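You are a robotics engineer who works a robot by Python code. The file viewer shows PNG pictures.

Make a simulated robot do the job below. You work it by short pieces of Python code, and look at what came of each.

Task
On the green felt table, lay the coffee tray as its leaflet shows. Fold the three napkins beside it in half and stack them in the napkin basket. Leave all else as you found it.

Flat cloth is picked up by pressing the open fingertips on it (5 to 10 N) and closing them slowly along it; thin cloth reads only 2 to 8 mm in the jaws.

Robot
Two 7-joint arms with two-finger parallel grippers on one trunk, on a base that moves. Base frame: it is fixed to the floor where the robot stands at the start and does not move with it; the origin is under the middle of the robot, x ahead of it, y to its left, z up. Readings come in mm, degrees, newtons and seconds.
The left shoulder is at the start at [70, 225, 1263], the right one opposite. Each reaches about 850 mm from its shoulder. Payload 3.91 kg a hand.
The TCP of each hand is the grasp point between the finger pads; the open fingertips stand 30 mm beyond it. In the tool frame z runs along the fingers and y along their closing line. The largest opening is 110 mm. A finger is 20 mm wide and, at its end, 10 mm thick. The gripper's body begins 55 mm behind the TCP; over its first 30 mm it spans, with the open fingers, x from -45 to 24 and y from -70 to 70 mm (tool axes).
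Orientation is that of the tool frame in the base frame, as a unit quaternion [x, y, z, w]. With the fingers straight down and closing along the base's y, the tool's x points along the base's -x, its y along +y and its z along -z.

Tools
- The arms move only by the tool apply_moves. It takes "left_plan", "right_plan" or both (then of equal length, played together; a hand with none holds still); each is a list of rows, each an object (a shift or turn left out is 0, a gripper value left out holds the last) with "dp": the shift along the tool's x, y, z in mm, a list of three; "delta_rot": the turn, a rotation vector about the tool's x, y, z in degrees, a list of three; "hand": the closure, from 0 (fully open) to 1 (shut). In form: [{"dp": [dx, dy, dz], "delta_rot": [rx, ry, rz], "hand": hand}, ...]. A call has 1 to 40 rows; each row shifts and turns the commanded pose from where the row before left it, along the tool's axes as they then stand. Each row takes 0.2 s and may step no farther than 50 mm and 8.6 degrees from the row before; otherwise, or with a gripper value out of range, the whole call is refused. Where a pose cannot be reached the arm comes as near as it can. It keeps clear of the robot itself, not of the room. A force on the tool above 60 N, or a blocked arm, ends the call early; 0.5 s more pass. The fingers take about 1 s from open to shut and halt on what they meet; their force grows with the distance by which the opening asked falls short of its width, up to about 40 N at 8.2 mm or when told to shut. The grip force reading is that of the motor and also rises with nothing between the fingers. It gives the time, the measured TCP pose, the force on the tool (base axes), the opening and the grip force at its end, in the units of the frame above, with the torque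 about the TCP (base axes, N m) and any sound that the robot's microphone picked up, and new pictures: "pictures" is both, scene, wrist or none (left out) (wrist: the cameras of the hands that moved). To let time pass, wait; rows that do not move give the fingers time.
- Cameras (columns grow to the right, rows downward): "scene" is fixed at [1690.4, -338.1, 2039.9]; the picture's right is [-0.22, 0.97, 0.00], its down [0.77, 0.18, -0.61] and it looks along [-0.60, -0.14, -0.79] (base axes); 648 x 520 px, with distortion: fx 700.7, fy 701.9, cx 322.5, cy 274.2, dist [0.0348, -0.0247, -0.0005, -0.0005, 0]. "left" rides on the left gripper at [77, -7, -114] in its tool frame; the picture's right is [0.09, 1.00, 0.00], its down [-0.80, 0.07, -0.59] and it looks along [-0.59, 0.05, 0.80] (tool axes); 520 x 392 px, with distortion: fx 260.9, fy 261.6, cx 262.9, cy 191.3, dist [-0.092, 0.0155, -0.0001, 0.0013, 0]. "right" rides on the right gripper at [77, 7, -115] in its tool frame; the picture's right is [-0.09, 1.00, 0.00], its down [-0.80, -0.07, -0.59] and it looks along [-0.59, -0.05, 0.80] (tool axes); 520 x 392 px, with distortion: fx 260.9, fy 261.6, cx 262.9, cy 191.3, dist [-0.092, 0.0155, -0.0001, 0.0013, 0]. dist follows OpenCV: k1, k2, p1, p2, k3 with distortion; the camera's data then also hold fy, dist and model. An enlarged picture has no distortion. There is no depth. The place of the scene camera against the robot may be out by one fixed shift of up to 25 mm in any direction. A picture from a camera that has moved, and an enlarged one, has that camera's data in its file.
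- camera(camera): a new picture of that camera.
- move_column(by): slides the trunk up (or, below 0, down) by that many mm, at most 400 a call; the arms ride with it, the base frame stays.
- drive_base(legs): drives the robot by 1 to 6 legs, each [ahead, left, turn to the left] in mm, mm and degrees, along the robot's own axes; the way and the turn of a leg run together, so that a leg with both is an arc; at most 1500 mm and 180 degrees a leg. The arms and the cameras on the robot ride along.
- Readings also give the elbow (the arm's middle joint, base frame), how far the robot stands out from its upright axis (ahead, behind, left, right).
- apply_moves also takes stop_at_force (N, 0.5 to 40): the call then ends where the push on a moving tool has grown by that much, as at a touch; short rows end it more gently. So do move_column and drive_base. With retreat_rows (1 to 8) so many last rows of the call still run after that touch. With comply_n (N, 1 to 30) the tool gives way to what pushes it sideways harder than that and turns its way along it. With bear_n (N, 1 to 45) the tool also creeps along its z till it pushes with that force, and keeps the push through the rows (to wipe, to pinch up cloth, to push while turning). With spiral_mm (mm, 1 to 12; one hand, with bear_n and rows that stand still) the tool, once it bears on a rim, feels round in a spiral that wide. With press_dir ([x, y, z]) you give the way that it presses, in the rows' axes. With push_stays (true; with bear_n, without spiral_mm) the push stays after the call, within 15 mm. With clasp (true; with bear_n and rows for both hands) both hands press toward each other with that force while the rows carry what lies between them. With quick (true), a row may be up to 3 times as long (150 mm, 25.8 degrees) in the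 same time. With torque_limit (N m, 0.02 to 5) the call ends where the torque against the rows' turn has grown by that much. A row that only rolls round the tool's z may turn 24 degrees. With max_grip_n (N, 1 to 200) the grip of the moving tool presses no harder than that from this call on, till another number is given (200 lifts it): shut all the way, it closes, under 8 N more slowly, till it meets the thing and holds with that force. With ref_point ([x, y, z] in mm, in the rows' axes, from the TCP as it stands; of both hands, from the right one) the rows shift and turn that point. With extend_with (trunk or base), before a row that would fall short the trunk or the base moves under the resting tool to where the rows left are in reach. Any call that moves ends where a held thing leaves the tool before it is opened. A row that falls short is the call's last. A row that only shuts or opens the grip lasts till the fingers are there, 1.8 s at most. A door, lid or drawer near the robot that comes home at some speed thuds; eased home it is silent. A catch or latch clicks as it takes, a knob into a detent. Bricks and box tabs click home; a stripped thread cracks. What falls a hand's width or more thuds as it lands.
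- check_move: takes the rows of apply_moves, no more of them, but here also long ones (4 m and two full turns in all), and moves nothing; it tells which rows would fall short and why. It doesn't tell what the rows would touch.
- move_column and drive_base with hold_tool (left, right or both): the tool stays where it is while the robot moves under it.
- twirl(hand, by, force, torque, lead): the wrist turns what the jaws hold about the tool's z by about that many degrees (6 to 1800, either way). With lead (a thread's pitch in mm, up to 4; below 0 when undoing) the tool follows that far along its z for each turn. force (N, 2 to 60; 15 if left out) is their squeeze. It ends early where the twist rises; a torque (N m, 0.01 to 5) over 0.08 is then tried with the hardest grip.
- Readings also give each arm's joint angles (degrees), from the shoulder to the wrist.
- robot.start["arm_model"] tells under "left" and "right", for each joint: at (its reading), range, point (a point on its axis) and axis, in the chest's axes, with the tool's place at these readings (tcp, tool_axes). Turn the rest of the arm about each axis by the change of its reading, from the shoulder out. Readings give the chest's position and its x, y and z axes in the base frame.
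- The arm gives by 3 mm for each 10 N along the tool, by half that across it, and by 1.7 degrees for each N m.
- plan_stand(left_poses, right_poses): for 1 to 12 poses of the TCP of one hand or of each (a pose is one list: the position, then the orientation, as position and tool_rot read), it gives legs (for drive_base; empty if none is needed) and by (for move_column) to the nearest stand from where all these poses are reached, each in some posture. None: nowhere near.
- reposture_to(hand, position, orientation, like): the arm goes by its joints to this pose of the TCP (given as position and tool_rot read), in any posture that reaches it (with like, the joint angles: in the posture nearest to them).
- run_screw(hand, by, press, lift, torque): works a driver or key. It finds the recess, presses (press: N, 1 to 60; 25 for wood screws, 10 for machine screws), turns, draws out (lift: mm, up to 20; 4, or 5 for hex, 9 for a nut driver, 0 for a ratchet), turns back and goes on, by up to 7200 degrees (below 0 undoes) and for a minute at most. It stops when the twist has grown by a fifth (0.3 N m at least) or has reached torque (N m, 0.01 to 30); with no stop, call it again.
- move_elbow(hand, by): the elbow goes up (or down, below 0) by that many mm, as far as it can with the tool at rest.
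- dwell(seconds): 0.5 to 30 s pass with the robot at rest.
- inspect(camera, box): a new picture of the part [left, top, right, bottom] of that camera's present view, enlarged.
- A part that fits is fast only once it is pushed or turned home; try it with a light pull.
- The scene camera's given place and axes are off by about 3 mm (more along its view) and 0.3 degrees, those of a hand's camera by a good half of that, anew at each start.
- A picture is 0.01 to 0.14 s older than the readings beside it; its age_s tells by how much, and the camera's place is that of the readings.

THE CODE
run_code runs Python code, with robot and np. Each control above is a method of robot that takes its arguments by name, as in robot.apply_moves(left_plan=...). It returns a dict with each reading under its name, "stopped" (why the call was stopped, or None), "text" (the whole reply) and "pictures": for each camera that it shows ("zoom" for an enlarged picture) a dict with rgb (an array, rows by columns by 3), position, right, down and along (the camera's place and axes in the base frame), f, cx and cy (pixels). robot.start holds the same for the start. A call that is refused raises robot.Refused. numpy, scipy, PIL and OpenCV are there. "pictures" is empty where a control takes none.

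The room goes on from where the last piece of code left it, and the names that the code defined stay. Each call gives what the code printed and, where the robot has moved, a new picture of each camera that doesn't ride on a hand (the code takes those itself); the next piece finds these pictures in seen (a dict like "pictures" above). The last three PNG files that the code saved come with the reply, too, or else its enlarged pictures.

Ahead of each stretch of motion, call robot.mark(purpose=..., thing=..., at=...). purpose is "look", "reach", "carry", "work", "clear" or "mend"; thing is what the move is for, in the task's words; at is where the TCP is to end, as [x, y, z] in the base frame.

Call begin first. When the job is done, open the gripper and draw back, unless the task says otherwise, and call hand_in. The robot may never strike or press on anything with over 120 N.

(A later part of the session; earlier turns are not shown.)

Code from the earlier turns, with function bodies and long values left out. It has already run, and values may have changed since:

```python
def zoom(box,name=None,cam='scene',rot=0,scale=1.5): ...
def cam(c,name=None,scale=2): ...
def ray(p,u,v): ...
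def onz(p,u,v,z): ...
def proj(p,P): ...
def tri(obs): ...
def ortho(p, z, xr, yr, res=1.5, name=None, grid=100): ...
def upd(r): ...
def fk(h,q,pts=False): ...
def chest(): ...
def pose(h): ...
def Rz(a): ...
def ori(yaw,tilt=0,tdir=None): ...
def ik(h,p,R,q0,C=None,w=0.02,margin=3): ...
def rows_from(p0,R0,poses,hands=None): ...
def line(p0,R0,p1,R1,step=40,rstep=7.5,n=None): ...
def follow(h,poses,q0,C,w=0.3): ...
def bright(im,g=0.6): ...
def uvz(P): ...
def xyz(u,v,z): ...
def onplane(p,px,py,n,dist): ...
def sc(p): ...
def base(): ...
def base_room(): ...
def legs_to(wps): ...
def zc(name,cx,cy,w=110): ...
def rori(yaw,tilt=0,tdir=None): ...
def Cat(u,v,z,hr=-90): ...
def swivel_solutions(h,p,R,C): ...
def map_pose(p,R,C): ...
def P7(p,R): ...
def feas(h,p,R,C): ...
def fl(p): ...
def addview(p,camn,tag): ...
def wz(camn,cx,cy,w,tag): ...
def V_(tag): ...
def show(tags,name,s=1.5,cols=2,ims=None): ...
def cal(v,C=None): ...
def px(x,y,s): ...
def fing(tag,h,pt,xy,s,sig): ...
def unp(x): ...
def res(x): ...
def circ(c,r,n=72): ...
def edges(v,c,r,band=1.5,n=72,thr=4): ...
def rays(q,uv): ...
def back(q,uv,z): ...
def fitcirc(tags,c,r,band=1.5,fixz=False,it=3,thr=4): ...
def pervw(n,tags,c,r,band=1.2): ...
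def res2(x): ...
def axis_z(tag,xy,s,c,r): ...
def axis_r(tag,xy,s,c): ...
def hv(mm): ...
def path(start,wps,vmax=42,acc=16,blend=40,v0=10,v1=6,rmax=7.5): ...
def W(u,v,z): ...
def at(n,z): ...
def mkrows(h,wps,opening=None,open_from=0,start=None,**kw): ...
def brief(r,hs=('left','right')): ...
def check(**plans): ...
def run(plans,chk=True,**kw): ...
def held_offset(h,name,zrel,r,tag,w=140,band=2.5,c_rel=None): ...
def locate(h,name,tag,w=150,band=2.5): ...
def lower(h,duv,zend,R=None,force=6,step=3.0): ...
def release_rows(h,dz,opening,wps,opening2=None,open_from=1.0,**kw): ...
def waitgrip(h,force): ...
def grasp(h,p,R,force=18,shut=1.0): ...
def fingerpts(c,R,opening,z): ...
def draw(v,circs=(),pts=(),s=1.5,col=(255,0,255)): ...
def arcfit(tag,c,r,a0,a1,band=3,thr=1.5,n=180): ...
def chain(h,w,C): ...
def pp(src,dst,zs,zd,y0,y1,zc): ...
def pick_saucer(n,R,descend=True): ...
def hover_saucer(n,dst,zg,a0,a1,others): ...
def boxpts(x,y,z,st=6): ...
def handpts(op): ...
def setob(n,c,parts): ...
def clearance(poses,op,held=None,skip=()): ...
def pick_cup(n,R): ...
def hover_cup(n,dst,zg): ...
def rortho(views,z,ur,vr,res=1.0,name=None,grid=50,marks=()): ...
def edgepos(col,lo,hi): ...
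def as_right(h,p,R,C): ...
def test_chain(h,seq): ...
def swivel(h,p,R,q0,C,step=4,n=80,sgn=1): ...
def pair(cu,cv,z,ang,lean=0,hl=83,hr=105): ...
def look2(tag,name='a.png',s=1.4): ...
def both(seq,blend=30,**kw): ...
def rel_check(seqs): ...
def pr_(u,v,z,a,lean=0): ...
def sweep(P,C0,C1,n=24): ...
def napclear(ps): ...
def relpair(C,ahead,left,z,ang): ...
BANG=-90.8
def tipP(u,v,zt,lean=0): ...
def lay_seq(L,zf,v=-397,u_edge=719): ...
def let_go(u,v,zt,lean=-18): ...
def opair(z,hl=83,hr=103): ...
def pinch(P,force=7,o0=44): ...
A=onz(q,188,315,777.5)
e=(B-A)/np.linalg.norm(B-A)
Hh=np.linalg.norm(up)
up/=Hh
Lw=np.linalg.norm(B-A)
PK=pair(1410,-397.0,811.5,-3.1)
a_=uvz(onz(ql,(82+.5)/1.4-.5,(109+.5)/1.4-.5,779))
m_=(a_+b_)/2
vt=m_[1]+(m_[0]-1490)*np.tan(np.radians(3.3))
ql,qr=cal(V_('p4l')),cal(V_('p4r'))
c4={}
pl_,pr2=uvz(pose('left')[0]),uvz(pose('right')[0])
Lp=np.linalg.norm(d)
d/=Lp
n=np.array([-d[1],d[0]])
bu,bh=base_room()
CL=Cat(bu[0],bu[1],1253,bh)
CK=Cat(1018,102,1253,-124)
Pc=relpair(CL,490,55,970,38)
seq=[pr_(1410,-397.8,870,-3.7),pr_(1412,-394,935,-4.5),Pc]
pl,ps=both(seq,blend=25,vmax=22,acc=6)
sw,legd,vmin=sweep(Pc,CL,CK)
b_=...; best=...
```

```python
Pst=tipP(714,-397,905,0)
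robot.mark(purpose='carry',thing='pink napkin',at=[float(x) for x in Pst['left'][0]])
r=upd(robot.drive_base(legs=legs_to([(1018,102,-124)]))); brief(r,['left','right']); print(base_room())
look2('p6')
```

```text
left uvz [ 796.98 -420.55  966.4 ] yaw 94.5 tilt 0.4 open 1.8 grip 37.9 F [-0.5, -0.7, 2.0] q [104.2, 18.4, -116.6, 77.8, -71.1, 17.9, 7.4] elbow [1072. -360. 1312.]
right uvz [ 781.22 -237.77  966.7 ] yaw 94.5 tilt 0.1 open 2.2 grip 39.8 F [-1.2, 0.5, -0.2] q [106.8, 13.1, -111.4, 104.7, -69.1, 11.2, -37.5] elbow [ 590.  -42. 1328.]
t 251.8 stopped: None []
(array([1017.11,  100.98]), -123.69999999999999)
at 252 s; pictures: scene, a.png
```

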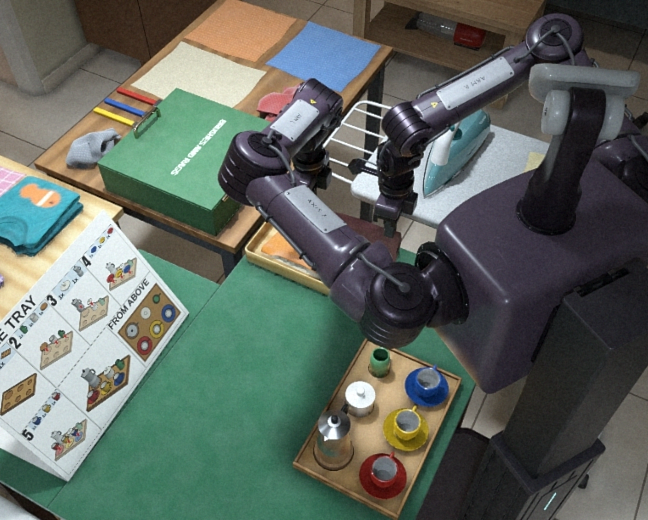

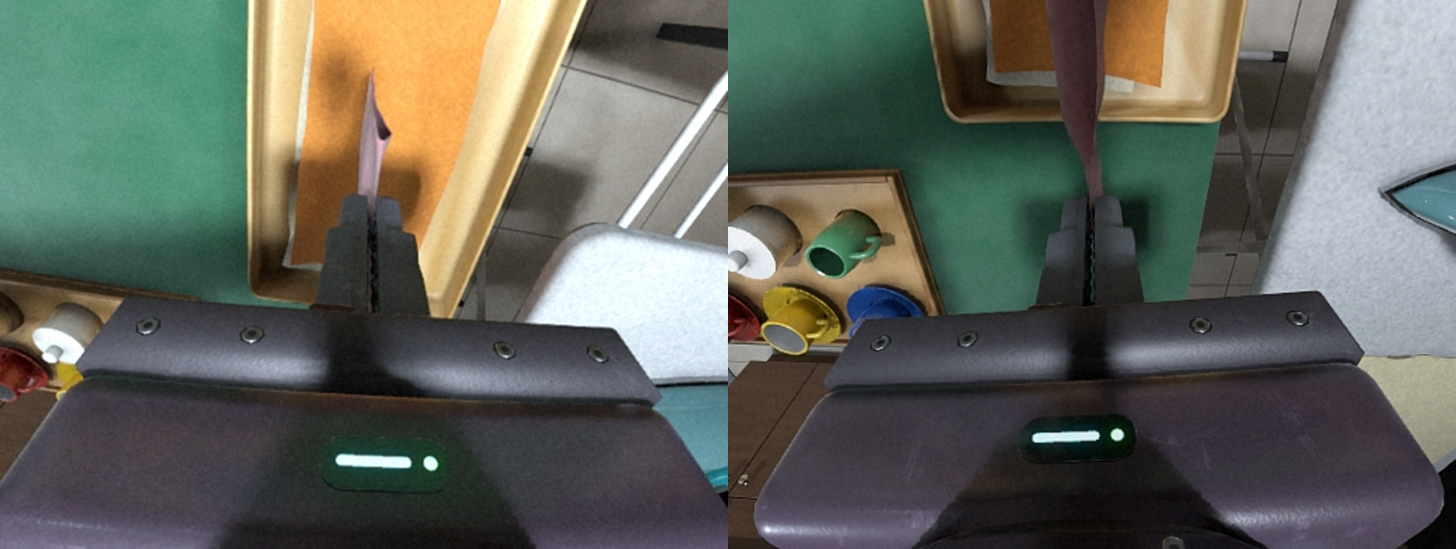

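```python
seq=[tipP(722,-393,938,0),tipP(716,-396,907,0)]
pl,ps=both(seq,blend=15,vmax=16,acc=5)
r=run(pl); look2('p7')
wz('left',270,100,170,'p7lz'); wz('right',255,90,200,'p7rz')
show(['p7lz','p7rz'],'b.png',s=1.4)
```

```text
left uvz [ 714.77 -475.69  937.4 ] yaw 89.3 tilt 0.2 open 1.8 grip 38.4 F [-1.9, 0.6, 0.6] q [94.0, -8.3, -131.4, 30.3, -69.4, 37.4, -12.9] elbow [ 953. -294. 1257.]
right uvz [ 716.54 -292.41  936.8 ] yaw 89.1 tilt 0.1 open 2.2 grip 40.1 F [-1.0, 0.3, 1.3] q [102.8, 11.9, -116.3, 87.6, -66.7, 13.1, -47.2] elbow [ 591.  -50. 1307.]
t 255.6 stopped: None []
at 256 s; pictures: scene, a.png, b.png
```

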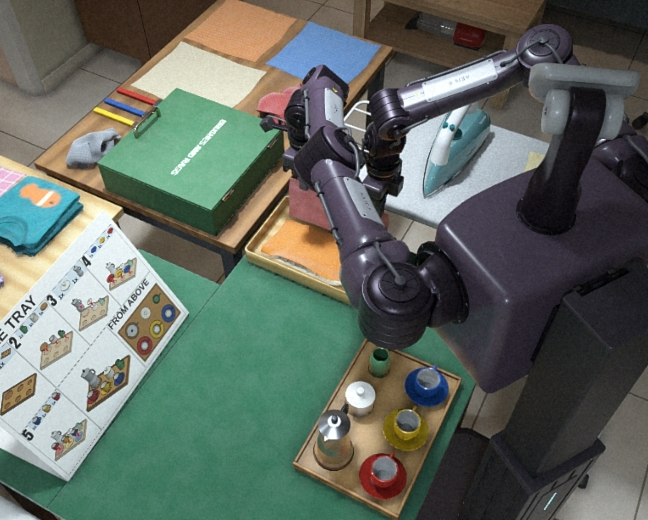

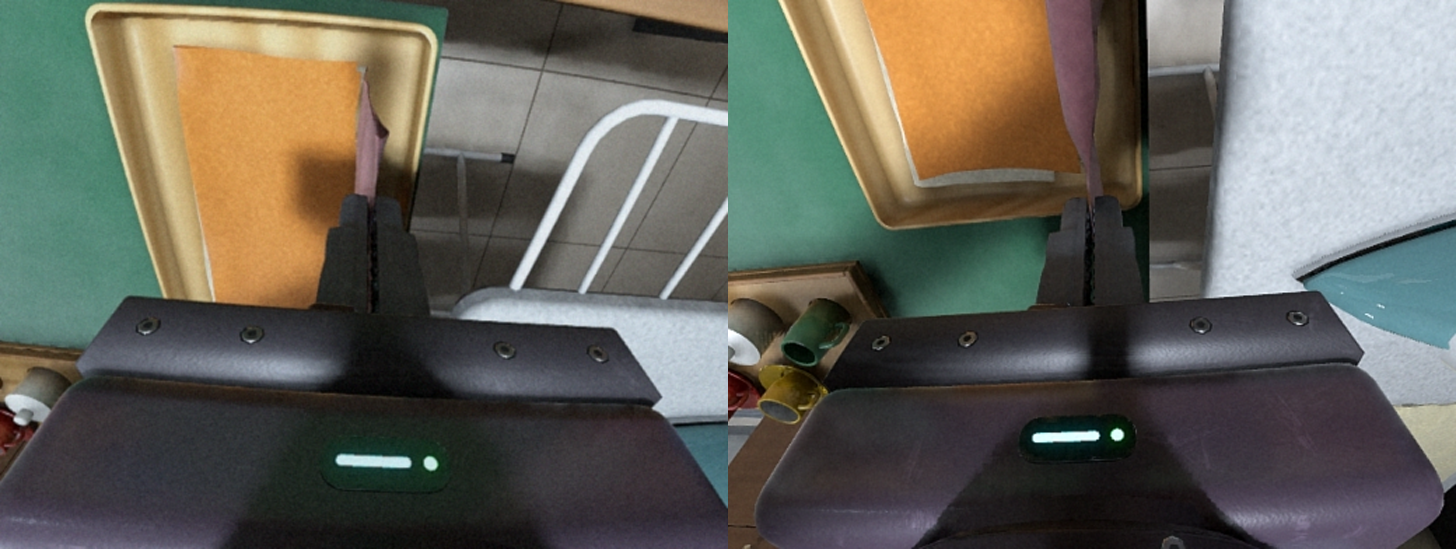

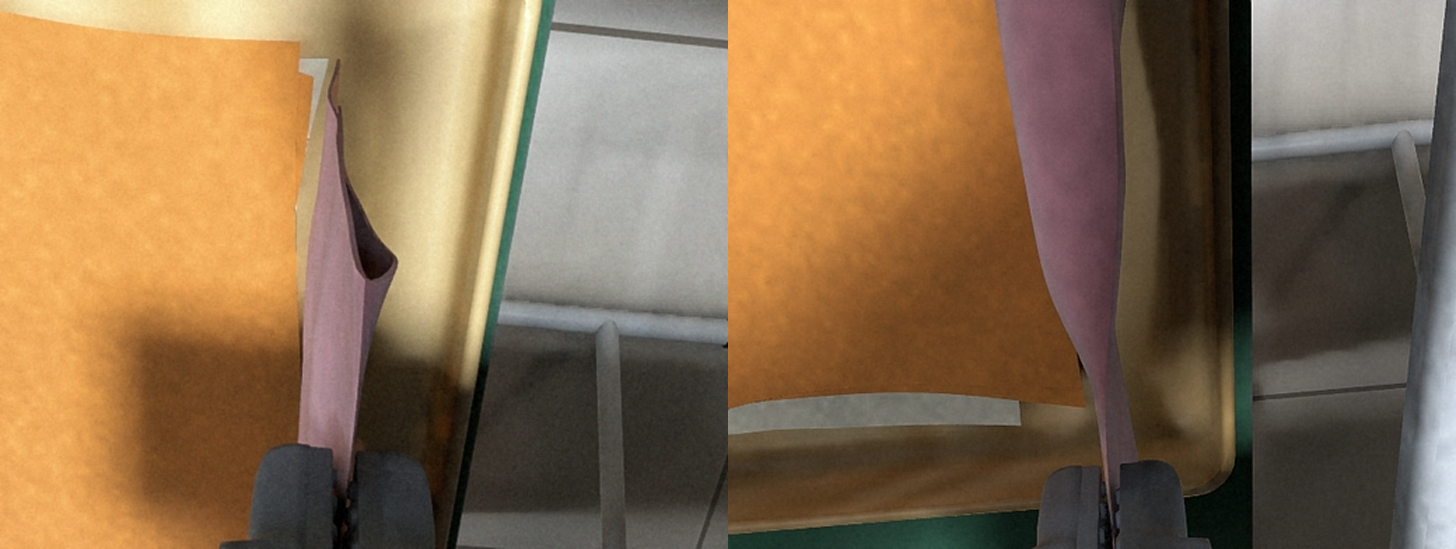

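```python
seq=[tipP(733,-396,891,-3),tipP(785,-396,844,-11),tipP(826,-396,807,-18)]
pl,ps=both(seq,blend=12,vmax=18,acc=6)
robot.mark(purpose='carry',thing='pink napkin',at=[float(x) for x in seq[-1]['left'][0]])
r=run(pl); look2('p8')
```

```text
left uvz [ 833.36 -476.52  834.7 ] yaw 89.2 tilt 18.0 open 1.8 grip 38.9 F [-0.2, -0.6, -0.2] q [86.2, 34.8, -116.3, 76.8, -43.8, 6.9, -12.1] elbow [1153. -380. 1224.]
right uvz [ 837.04 -293.06  836.  ] yaw 89.2 tilt 17.7 open 2.2 grip 39.6 F [-0.3, -0.2, 0.5] q [89.5, -19.7, -123.7, 70.7, -73.1, 0.9, -30.9] elbow [ 734. -126. 1236.]
t 259.5 stopped: None []
at 259 s; pictures: scene, a.png
```

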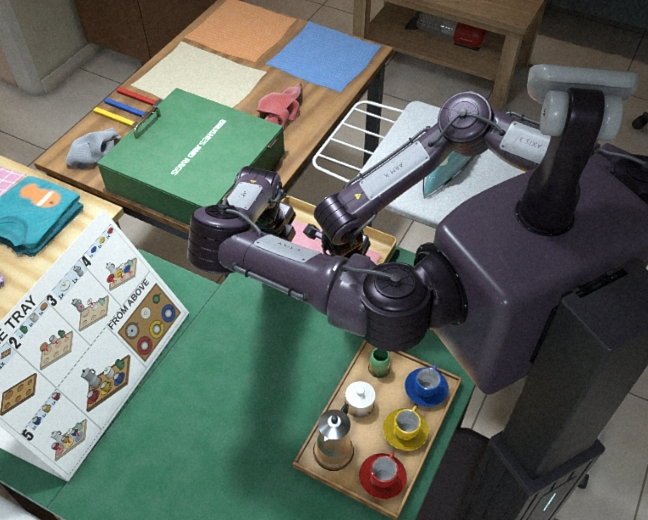

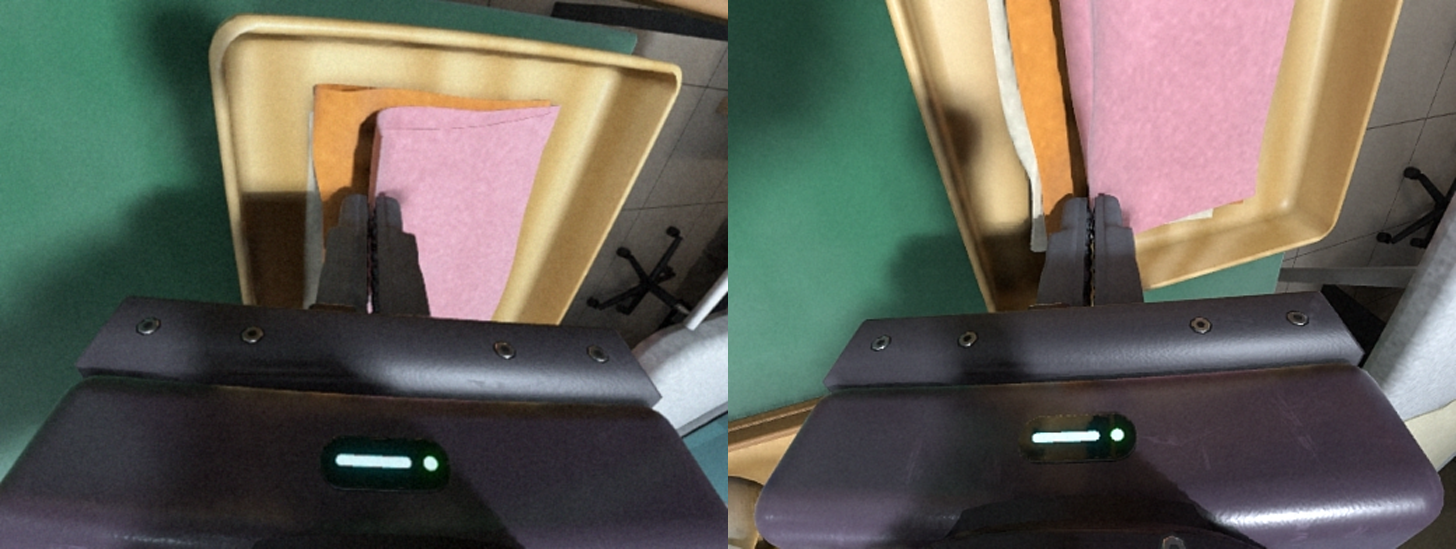

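```python
wz('left',300,110,200,'p8lz'); wz('right',290,95,240,'p8rz')
show(['p8lz','p8rz'],'a.png',s=1.4)
wz('left',275,105,90,'p8lzz'); wz('right',255,75,190,'p8rzz')
show(['p8lzz','p8rzz'],'b.png',s=1.4)
```

```text
at 259 s; pictures: a.png, b.png
```

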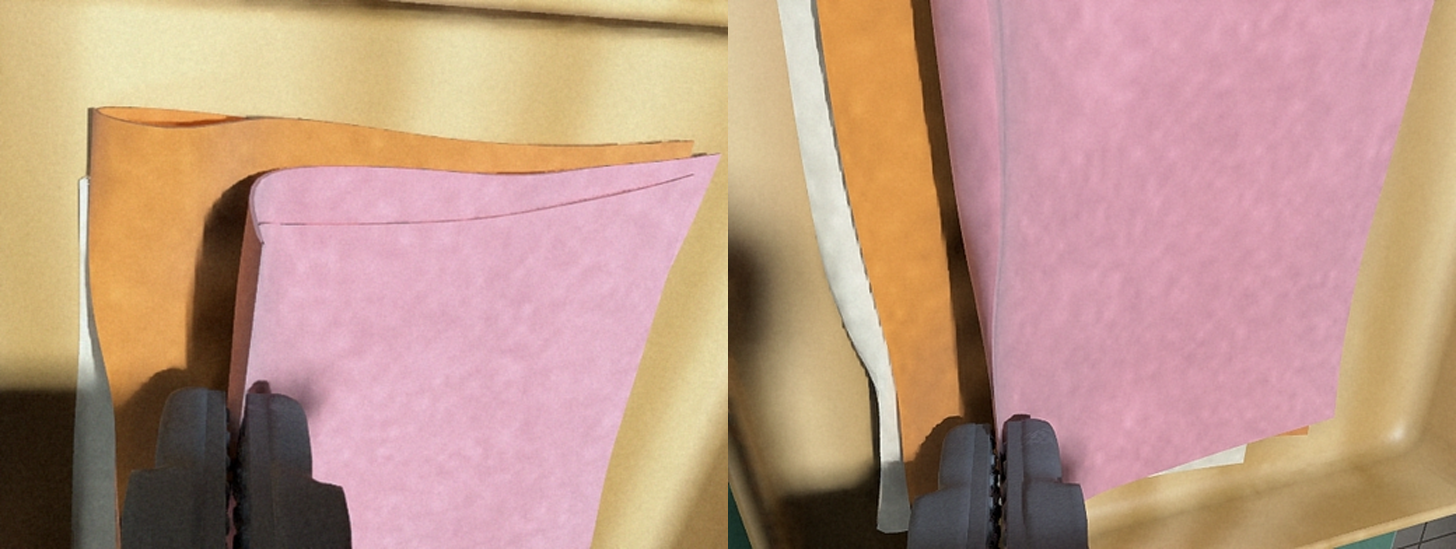

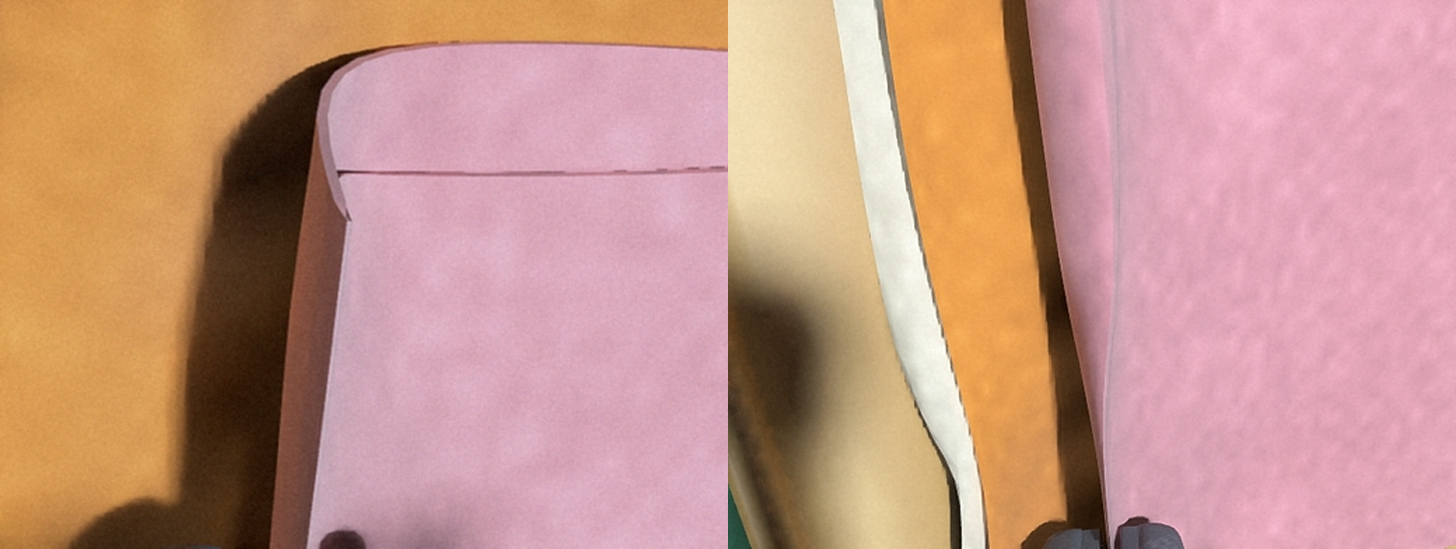

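```python
ql,qr=cal(V_('p8lz')),cal(V_('p8rz'))
f=lambda q,x,y,z:uvz(onz(q,(x+.5)/1.4-.5,(y+.5)/1.4-.5,z)).round(1)
for z in (789,793):
    print(z,'pink far lower',f(ql,720,154,z),'upper',f(ql,694,175,z+2),'orange far free',f(ql,692,141,z-2),'orange far fold',f(ql,95,108,z),'pink fold base',f(ql,262,178,z+3))
    print(z,'pink near',f(qr,1335-728,416,z+2),'orange near',f(qr,1308-728,434,z-2),'white near',f(qr,1244-728,462,z-5))
for h in('left','right'):
    p,R=pose(h); print(uvz(p+30*R[:,2]).round(1))
```

```text
789 pink far lower [ 721.7 -521.1  789. ] upper [ 728.2 -517.7  791. ] orange far free [ 727.7 -523.   787. ] orange far fold [ 845.3 -526.7  789. ] pink fold base [ 818.3 -517.4  792. ]
789 pink near [ 726.9 -271.9  791. ] orange near [ 731.9 -265.6  787. ] white near [ 750.6 -259.7  784. ]
793 pink far lower [ 725.8 -522.   793. ] upper [ 732.2 -518.7  795. ] orange far free [ 731.6 -523.8  791. ] orange far fold [ 846.1 -527.4  793. ] pink fold base [ 819.8 -518.4  796. ]
793 pink near [ 730.4 -274.4  795. ] orange near [ 735.2 -268.2  791. ] white near [ 753.4 -262.4  788. ]
[ 824.1 -476.5  806.2]
[ 827.9 -292.9  807.4]
at 259 s; pictures: none, as the robot has not moved
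```

```python
Pe=tipP(835,-396,804,-18)
pl={h:rows_from(*pose(h),[Pe[h]]) for h in Pe}
r=run(pl); look2('p9','b.png')
robot.mark(purpose='clear',thing='pink napkin',at=[float(x) for x in tipP(885,-396,919,0)['left'][0]])
r=let_go(835,-396,804); look2('p10')
```

```text
left uvz [ 842.84 -476.45  832.5 ] yaw 89.2 tilt 18.2 open 1.8 grip 38.4 F [-1.0, -0.5, 0.5] q [86.0, 36.3, -116.5, 77.7, -43.4, 7.2, -12.8] elbow [1161. -380. 1224.]
right uvz [ 844.87 -292.58  832.3 ] yaw 89.3 tilt 18.0 open 2.2 grip 40.4 F [-2.4, -0.8, 0.9] q [85.6, -19.6, -120.1, 68.1, -76.8, -3.8, -32.8] elbow [ 735. -125. 1219.]
t 260.6 stopped: None []
left uvz [ 847.98 -476.77  835.9 ] yaw 89.1 tilt 18.2 open 23.0 grip 0.1 F [-1.5, -0.7, 0.2] q [86.5, 37.4, -116.5, 78.7, -43.7, 7.2, -13.0] elbow [1167. -381. 1226.]
right uvz [ 850.38 -293.12  835.5 ] yaw 89.3 tilt 18.1 open 23.0 grip 0.1 F [-2.9, -0.5, 0.7] q [85.8, -20.4, -119.7, 67.7, -77.4, -3.4, -32.6] elbow [ 739. -126. 1220.]
t 261.7 stopped: None []
left uvz [ 884.16 -475.26  948.8 ] yaw 89.2 tilt 0.5 open 23.0 grip 0.1 F [-2.2, 2.2, 0.7] q [103.3, 33.1, -117.9, 82.8, -70.7, 12.9, -7.8] elbow [1147. -377. 1300.]
right uvz [ 887.02 -292.63  948.8 ] yaw 89.2 tilt 0.4 open 23.0 grip 0.0 F [-0.4, 0.0, -0.5] q [100.2, -8.2, -107.1, 85.4, -72.5, 11.2, -29.1] elbow [ 680. -107. 1296.]
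t 263.7 stopped: None []
at 264 s; pictures: scene, b.png, a.png
```

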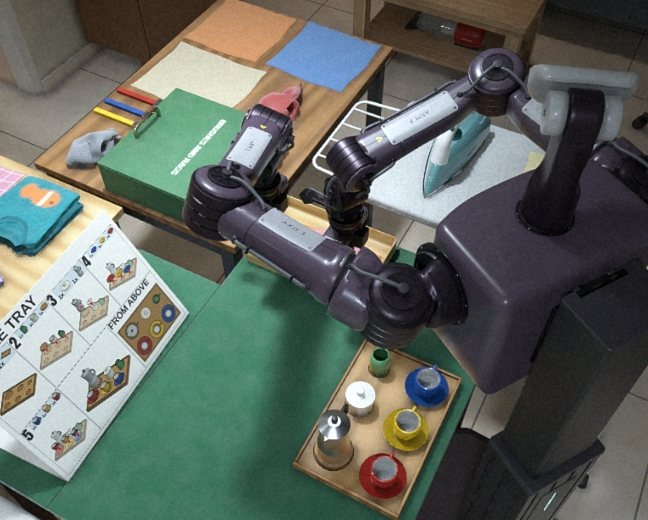

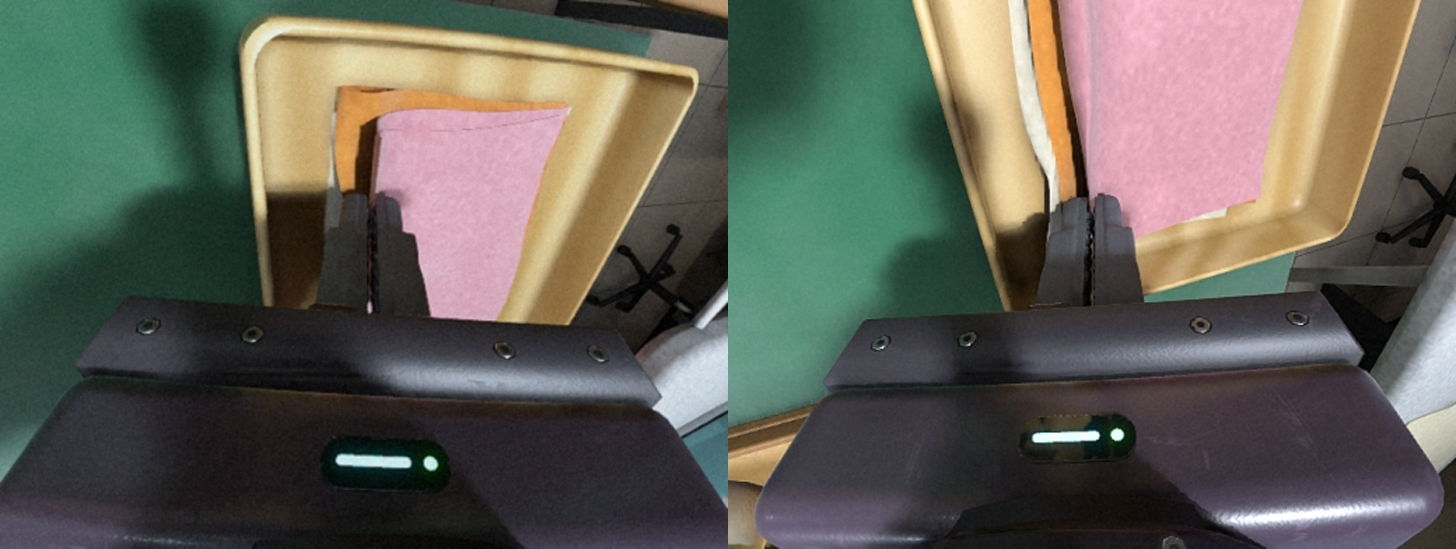

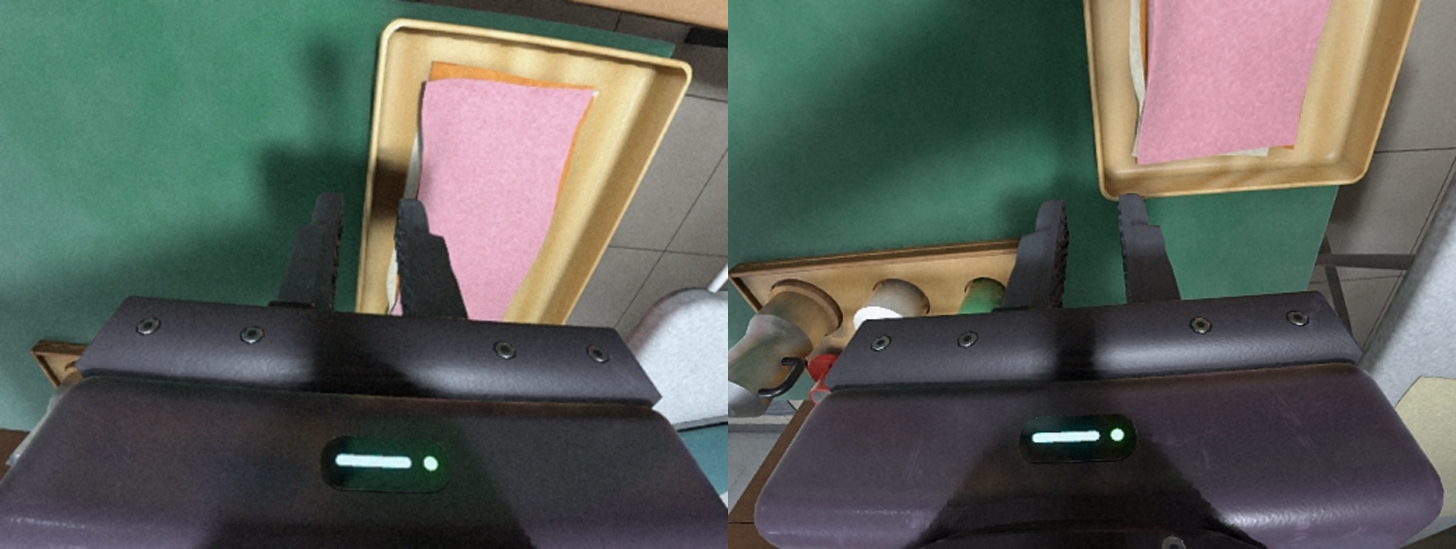

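```python
wz('left',375,130,260,'p10lz'); wz('right',350,80,220,'p10rz')
show(['p10lz','p10rz'],'a.png',s=1.4)
rortho([V_('p10l'),V_('p10r')],793,(660,920),(-570,-220),res=0.4,name='b.png',grid=20)
wz('scene',378,428,230,'f_tray'); wz('scene',105,345,330,'f_leaf')
show(['f_tray','f_leaf'],'c.png',s=1.2)
```

```text
at 264 s; pictures: a.png, b.png, c.png
```

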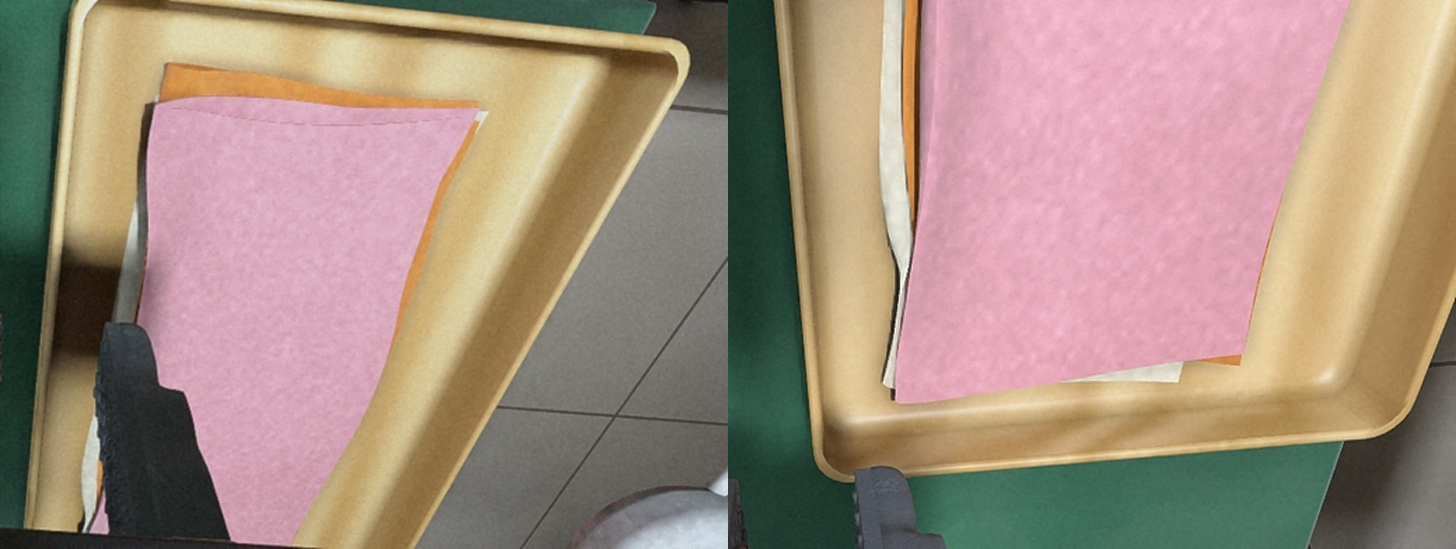

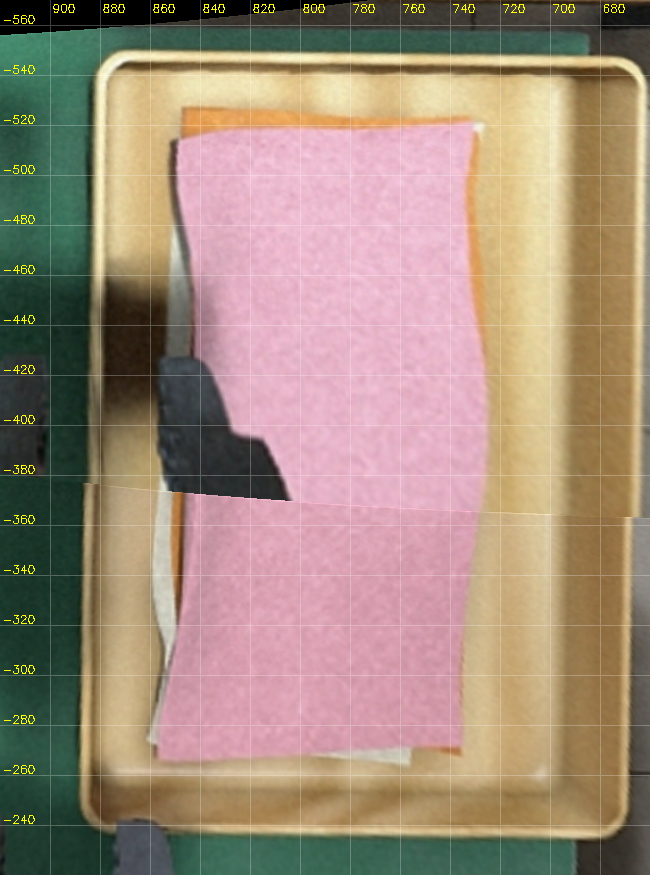

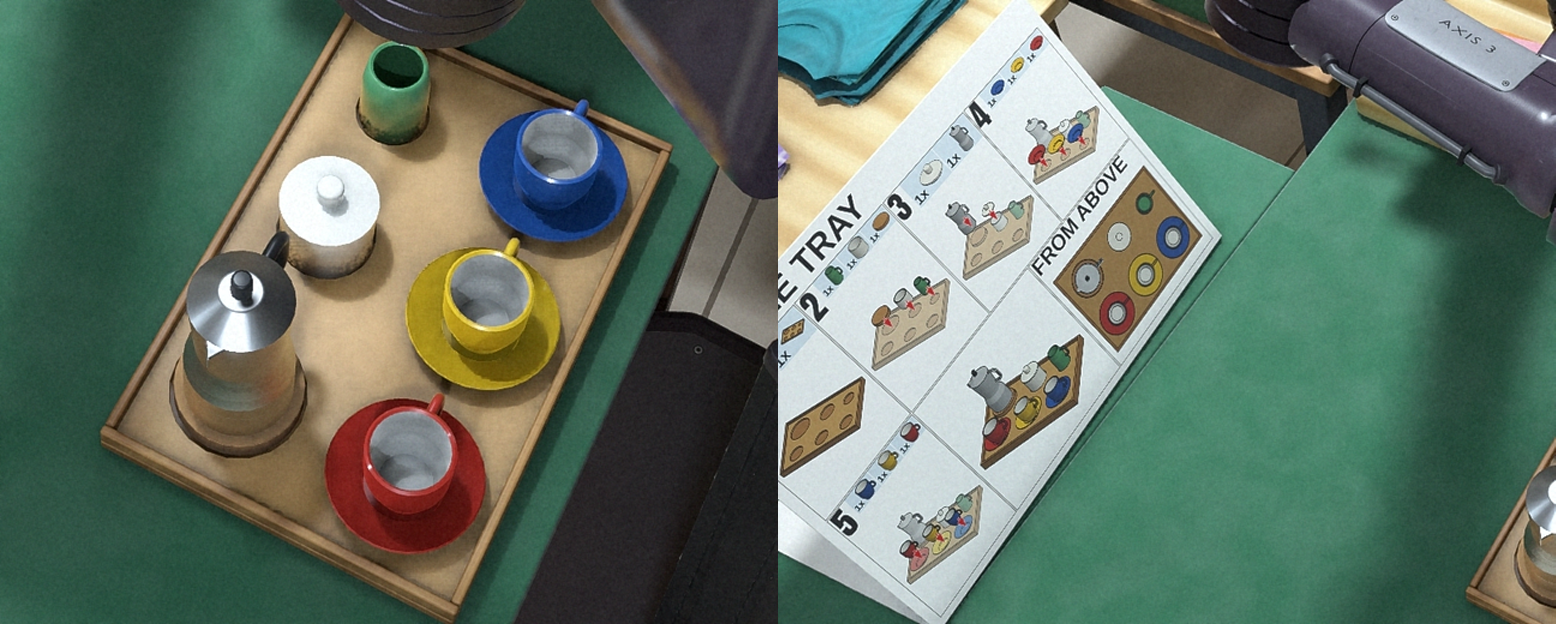

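```python
Pf=pr_(935,-375,1015,BANG)
pl,ps=both([Pf],vmax=22,acc=7)
for h in pl: pl[h][0]['hand']=0.0
print({h:clearance(ps[h],110) for h in ps})
robot.mark(purpose='clear',thing='napkin basket',at=[float(x) for x in Pf['left'][0]])
r=run(pl); look2('end')
```

```text
{'left': {}, 'right': {}}
left uvz [ 933.66 -454.61 1015.  ] yaw 89.2 tilt 0.2 open 110.2 grip 0.1 F [-2.1, 1.0, 0.6] q [115.8, 42.7, -120.2, 97.1, -75.6, 16.7, -5.6] elbow [1205. -364. 1341.]
right uvz [ 936.65 -271.63 1015.1 ] yaw 89.1 tilt 0.2 open 110.2 grip 0.1 F [-0.8, 0.1, -0.1] q [111.7, -12.1, -102.9, 90.9, -71.9, 20.7, -18.9] elbow [ 708. -102. 1352.]
t 266.4 stopped: None []
at 266 s; pictures: scene, a.png
```

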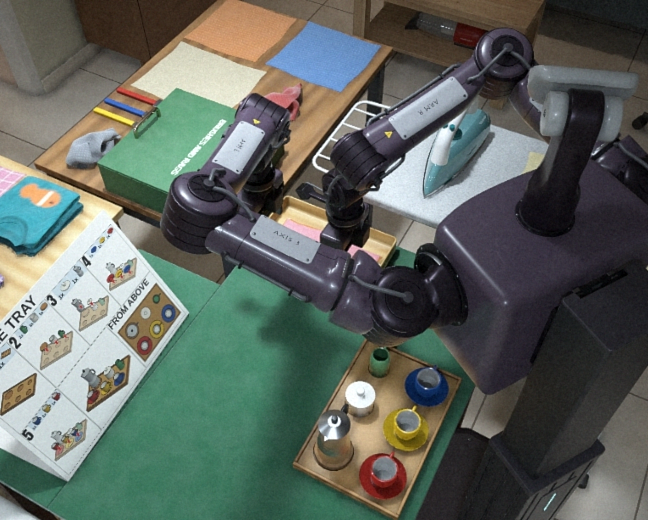

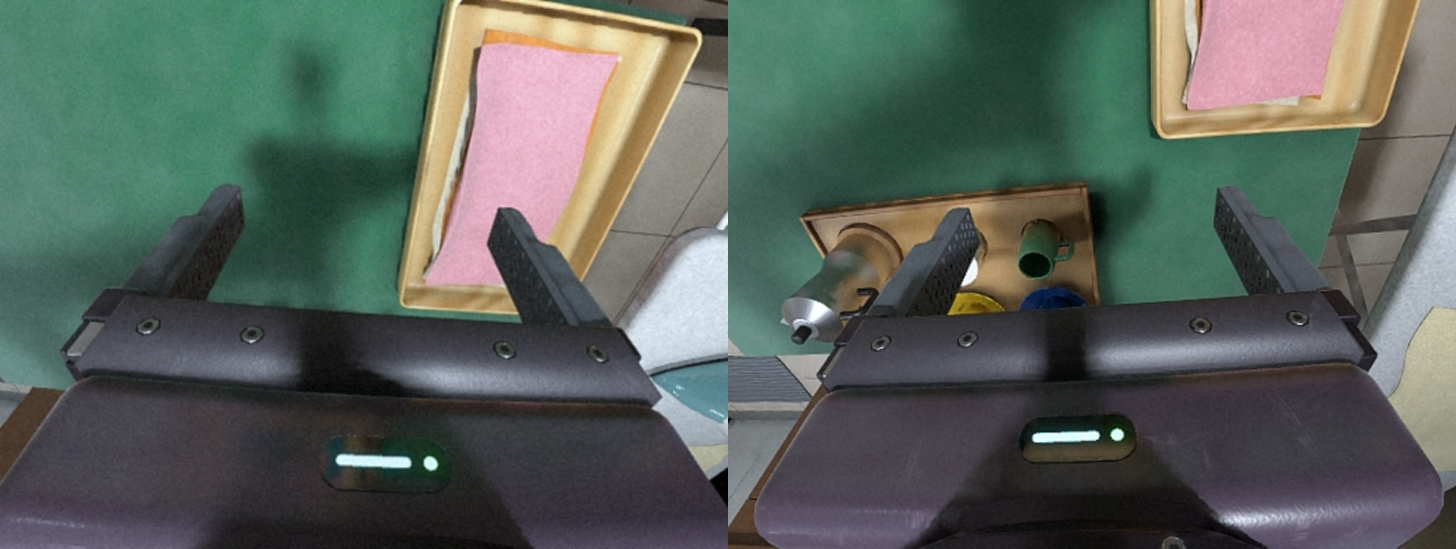

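```python
s0=robot.start['pictures']['scene']['rgb']; s9=cam('scene')['rgb']
show(None,'a.png',s=1.2,ims=[np.array(s0),np.array(s9)])
```

```text
at 266 s; pictures: a.png
```

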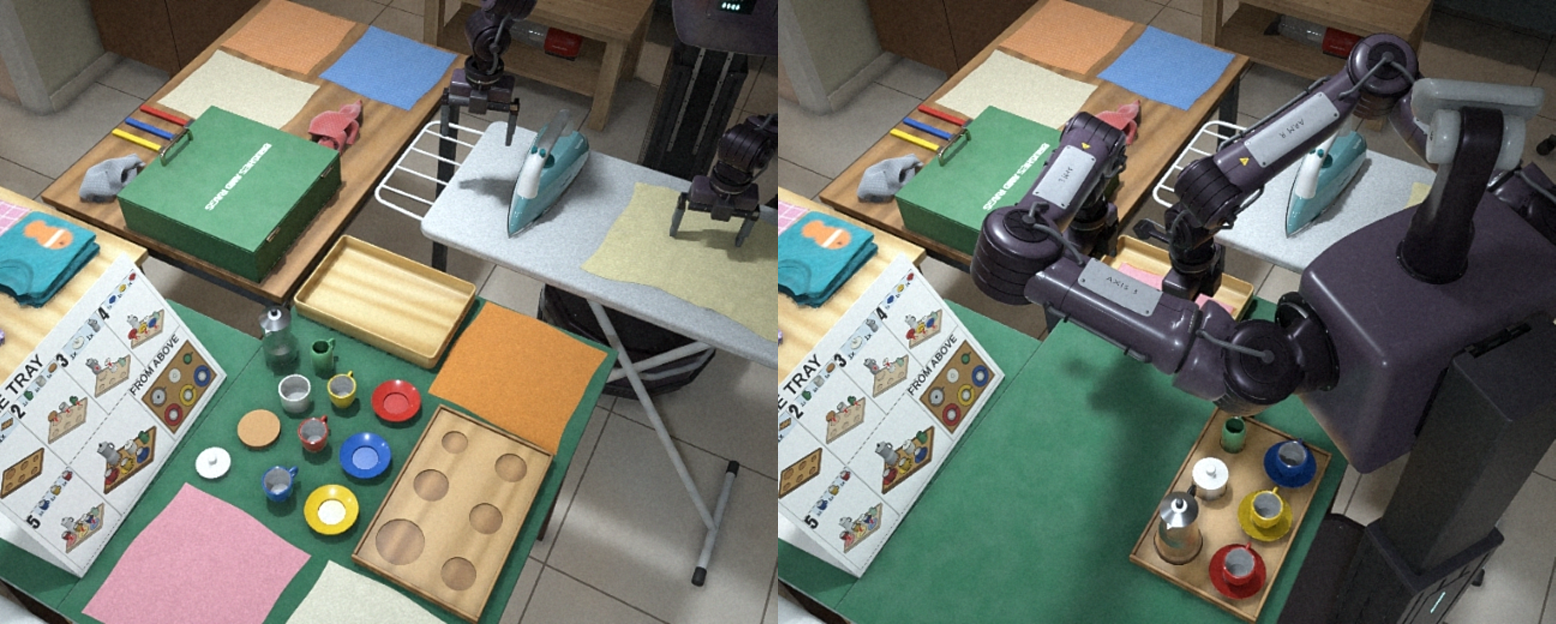

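Request:
hand_in()

```text
Handed in.
```

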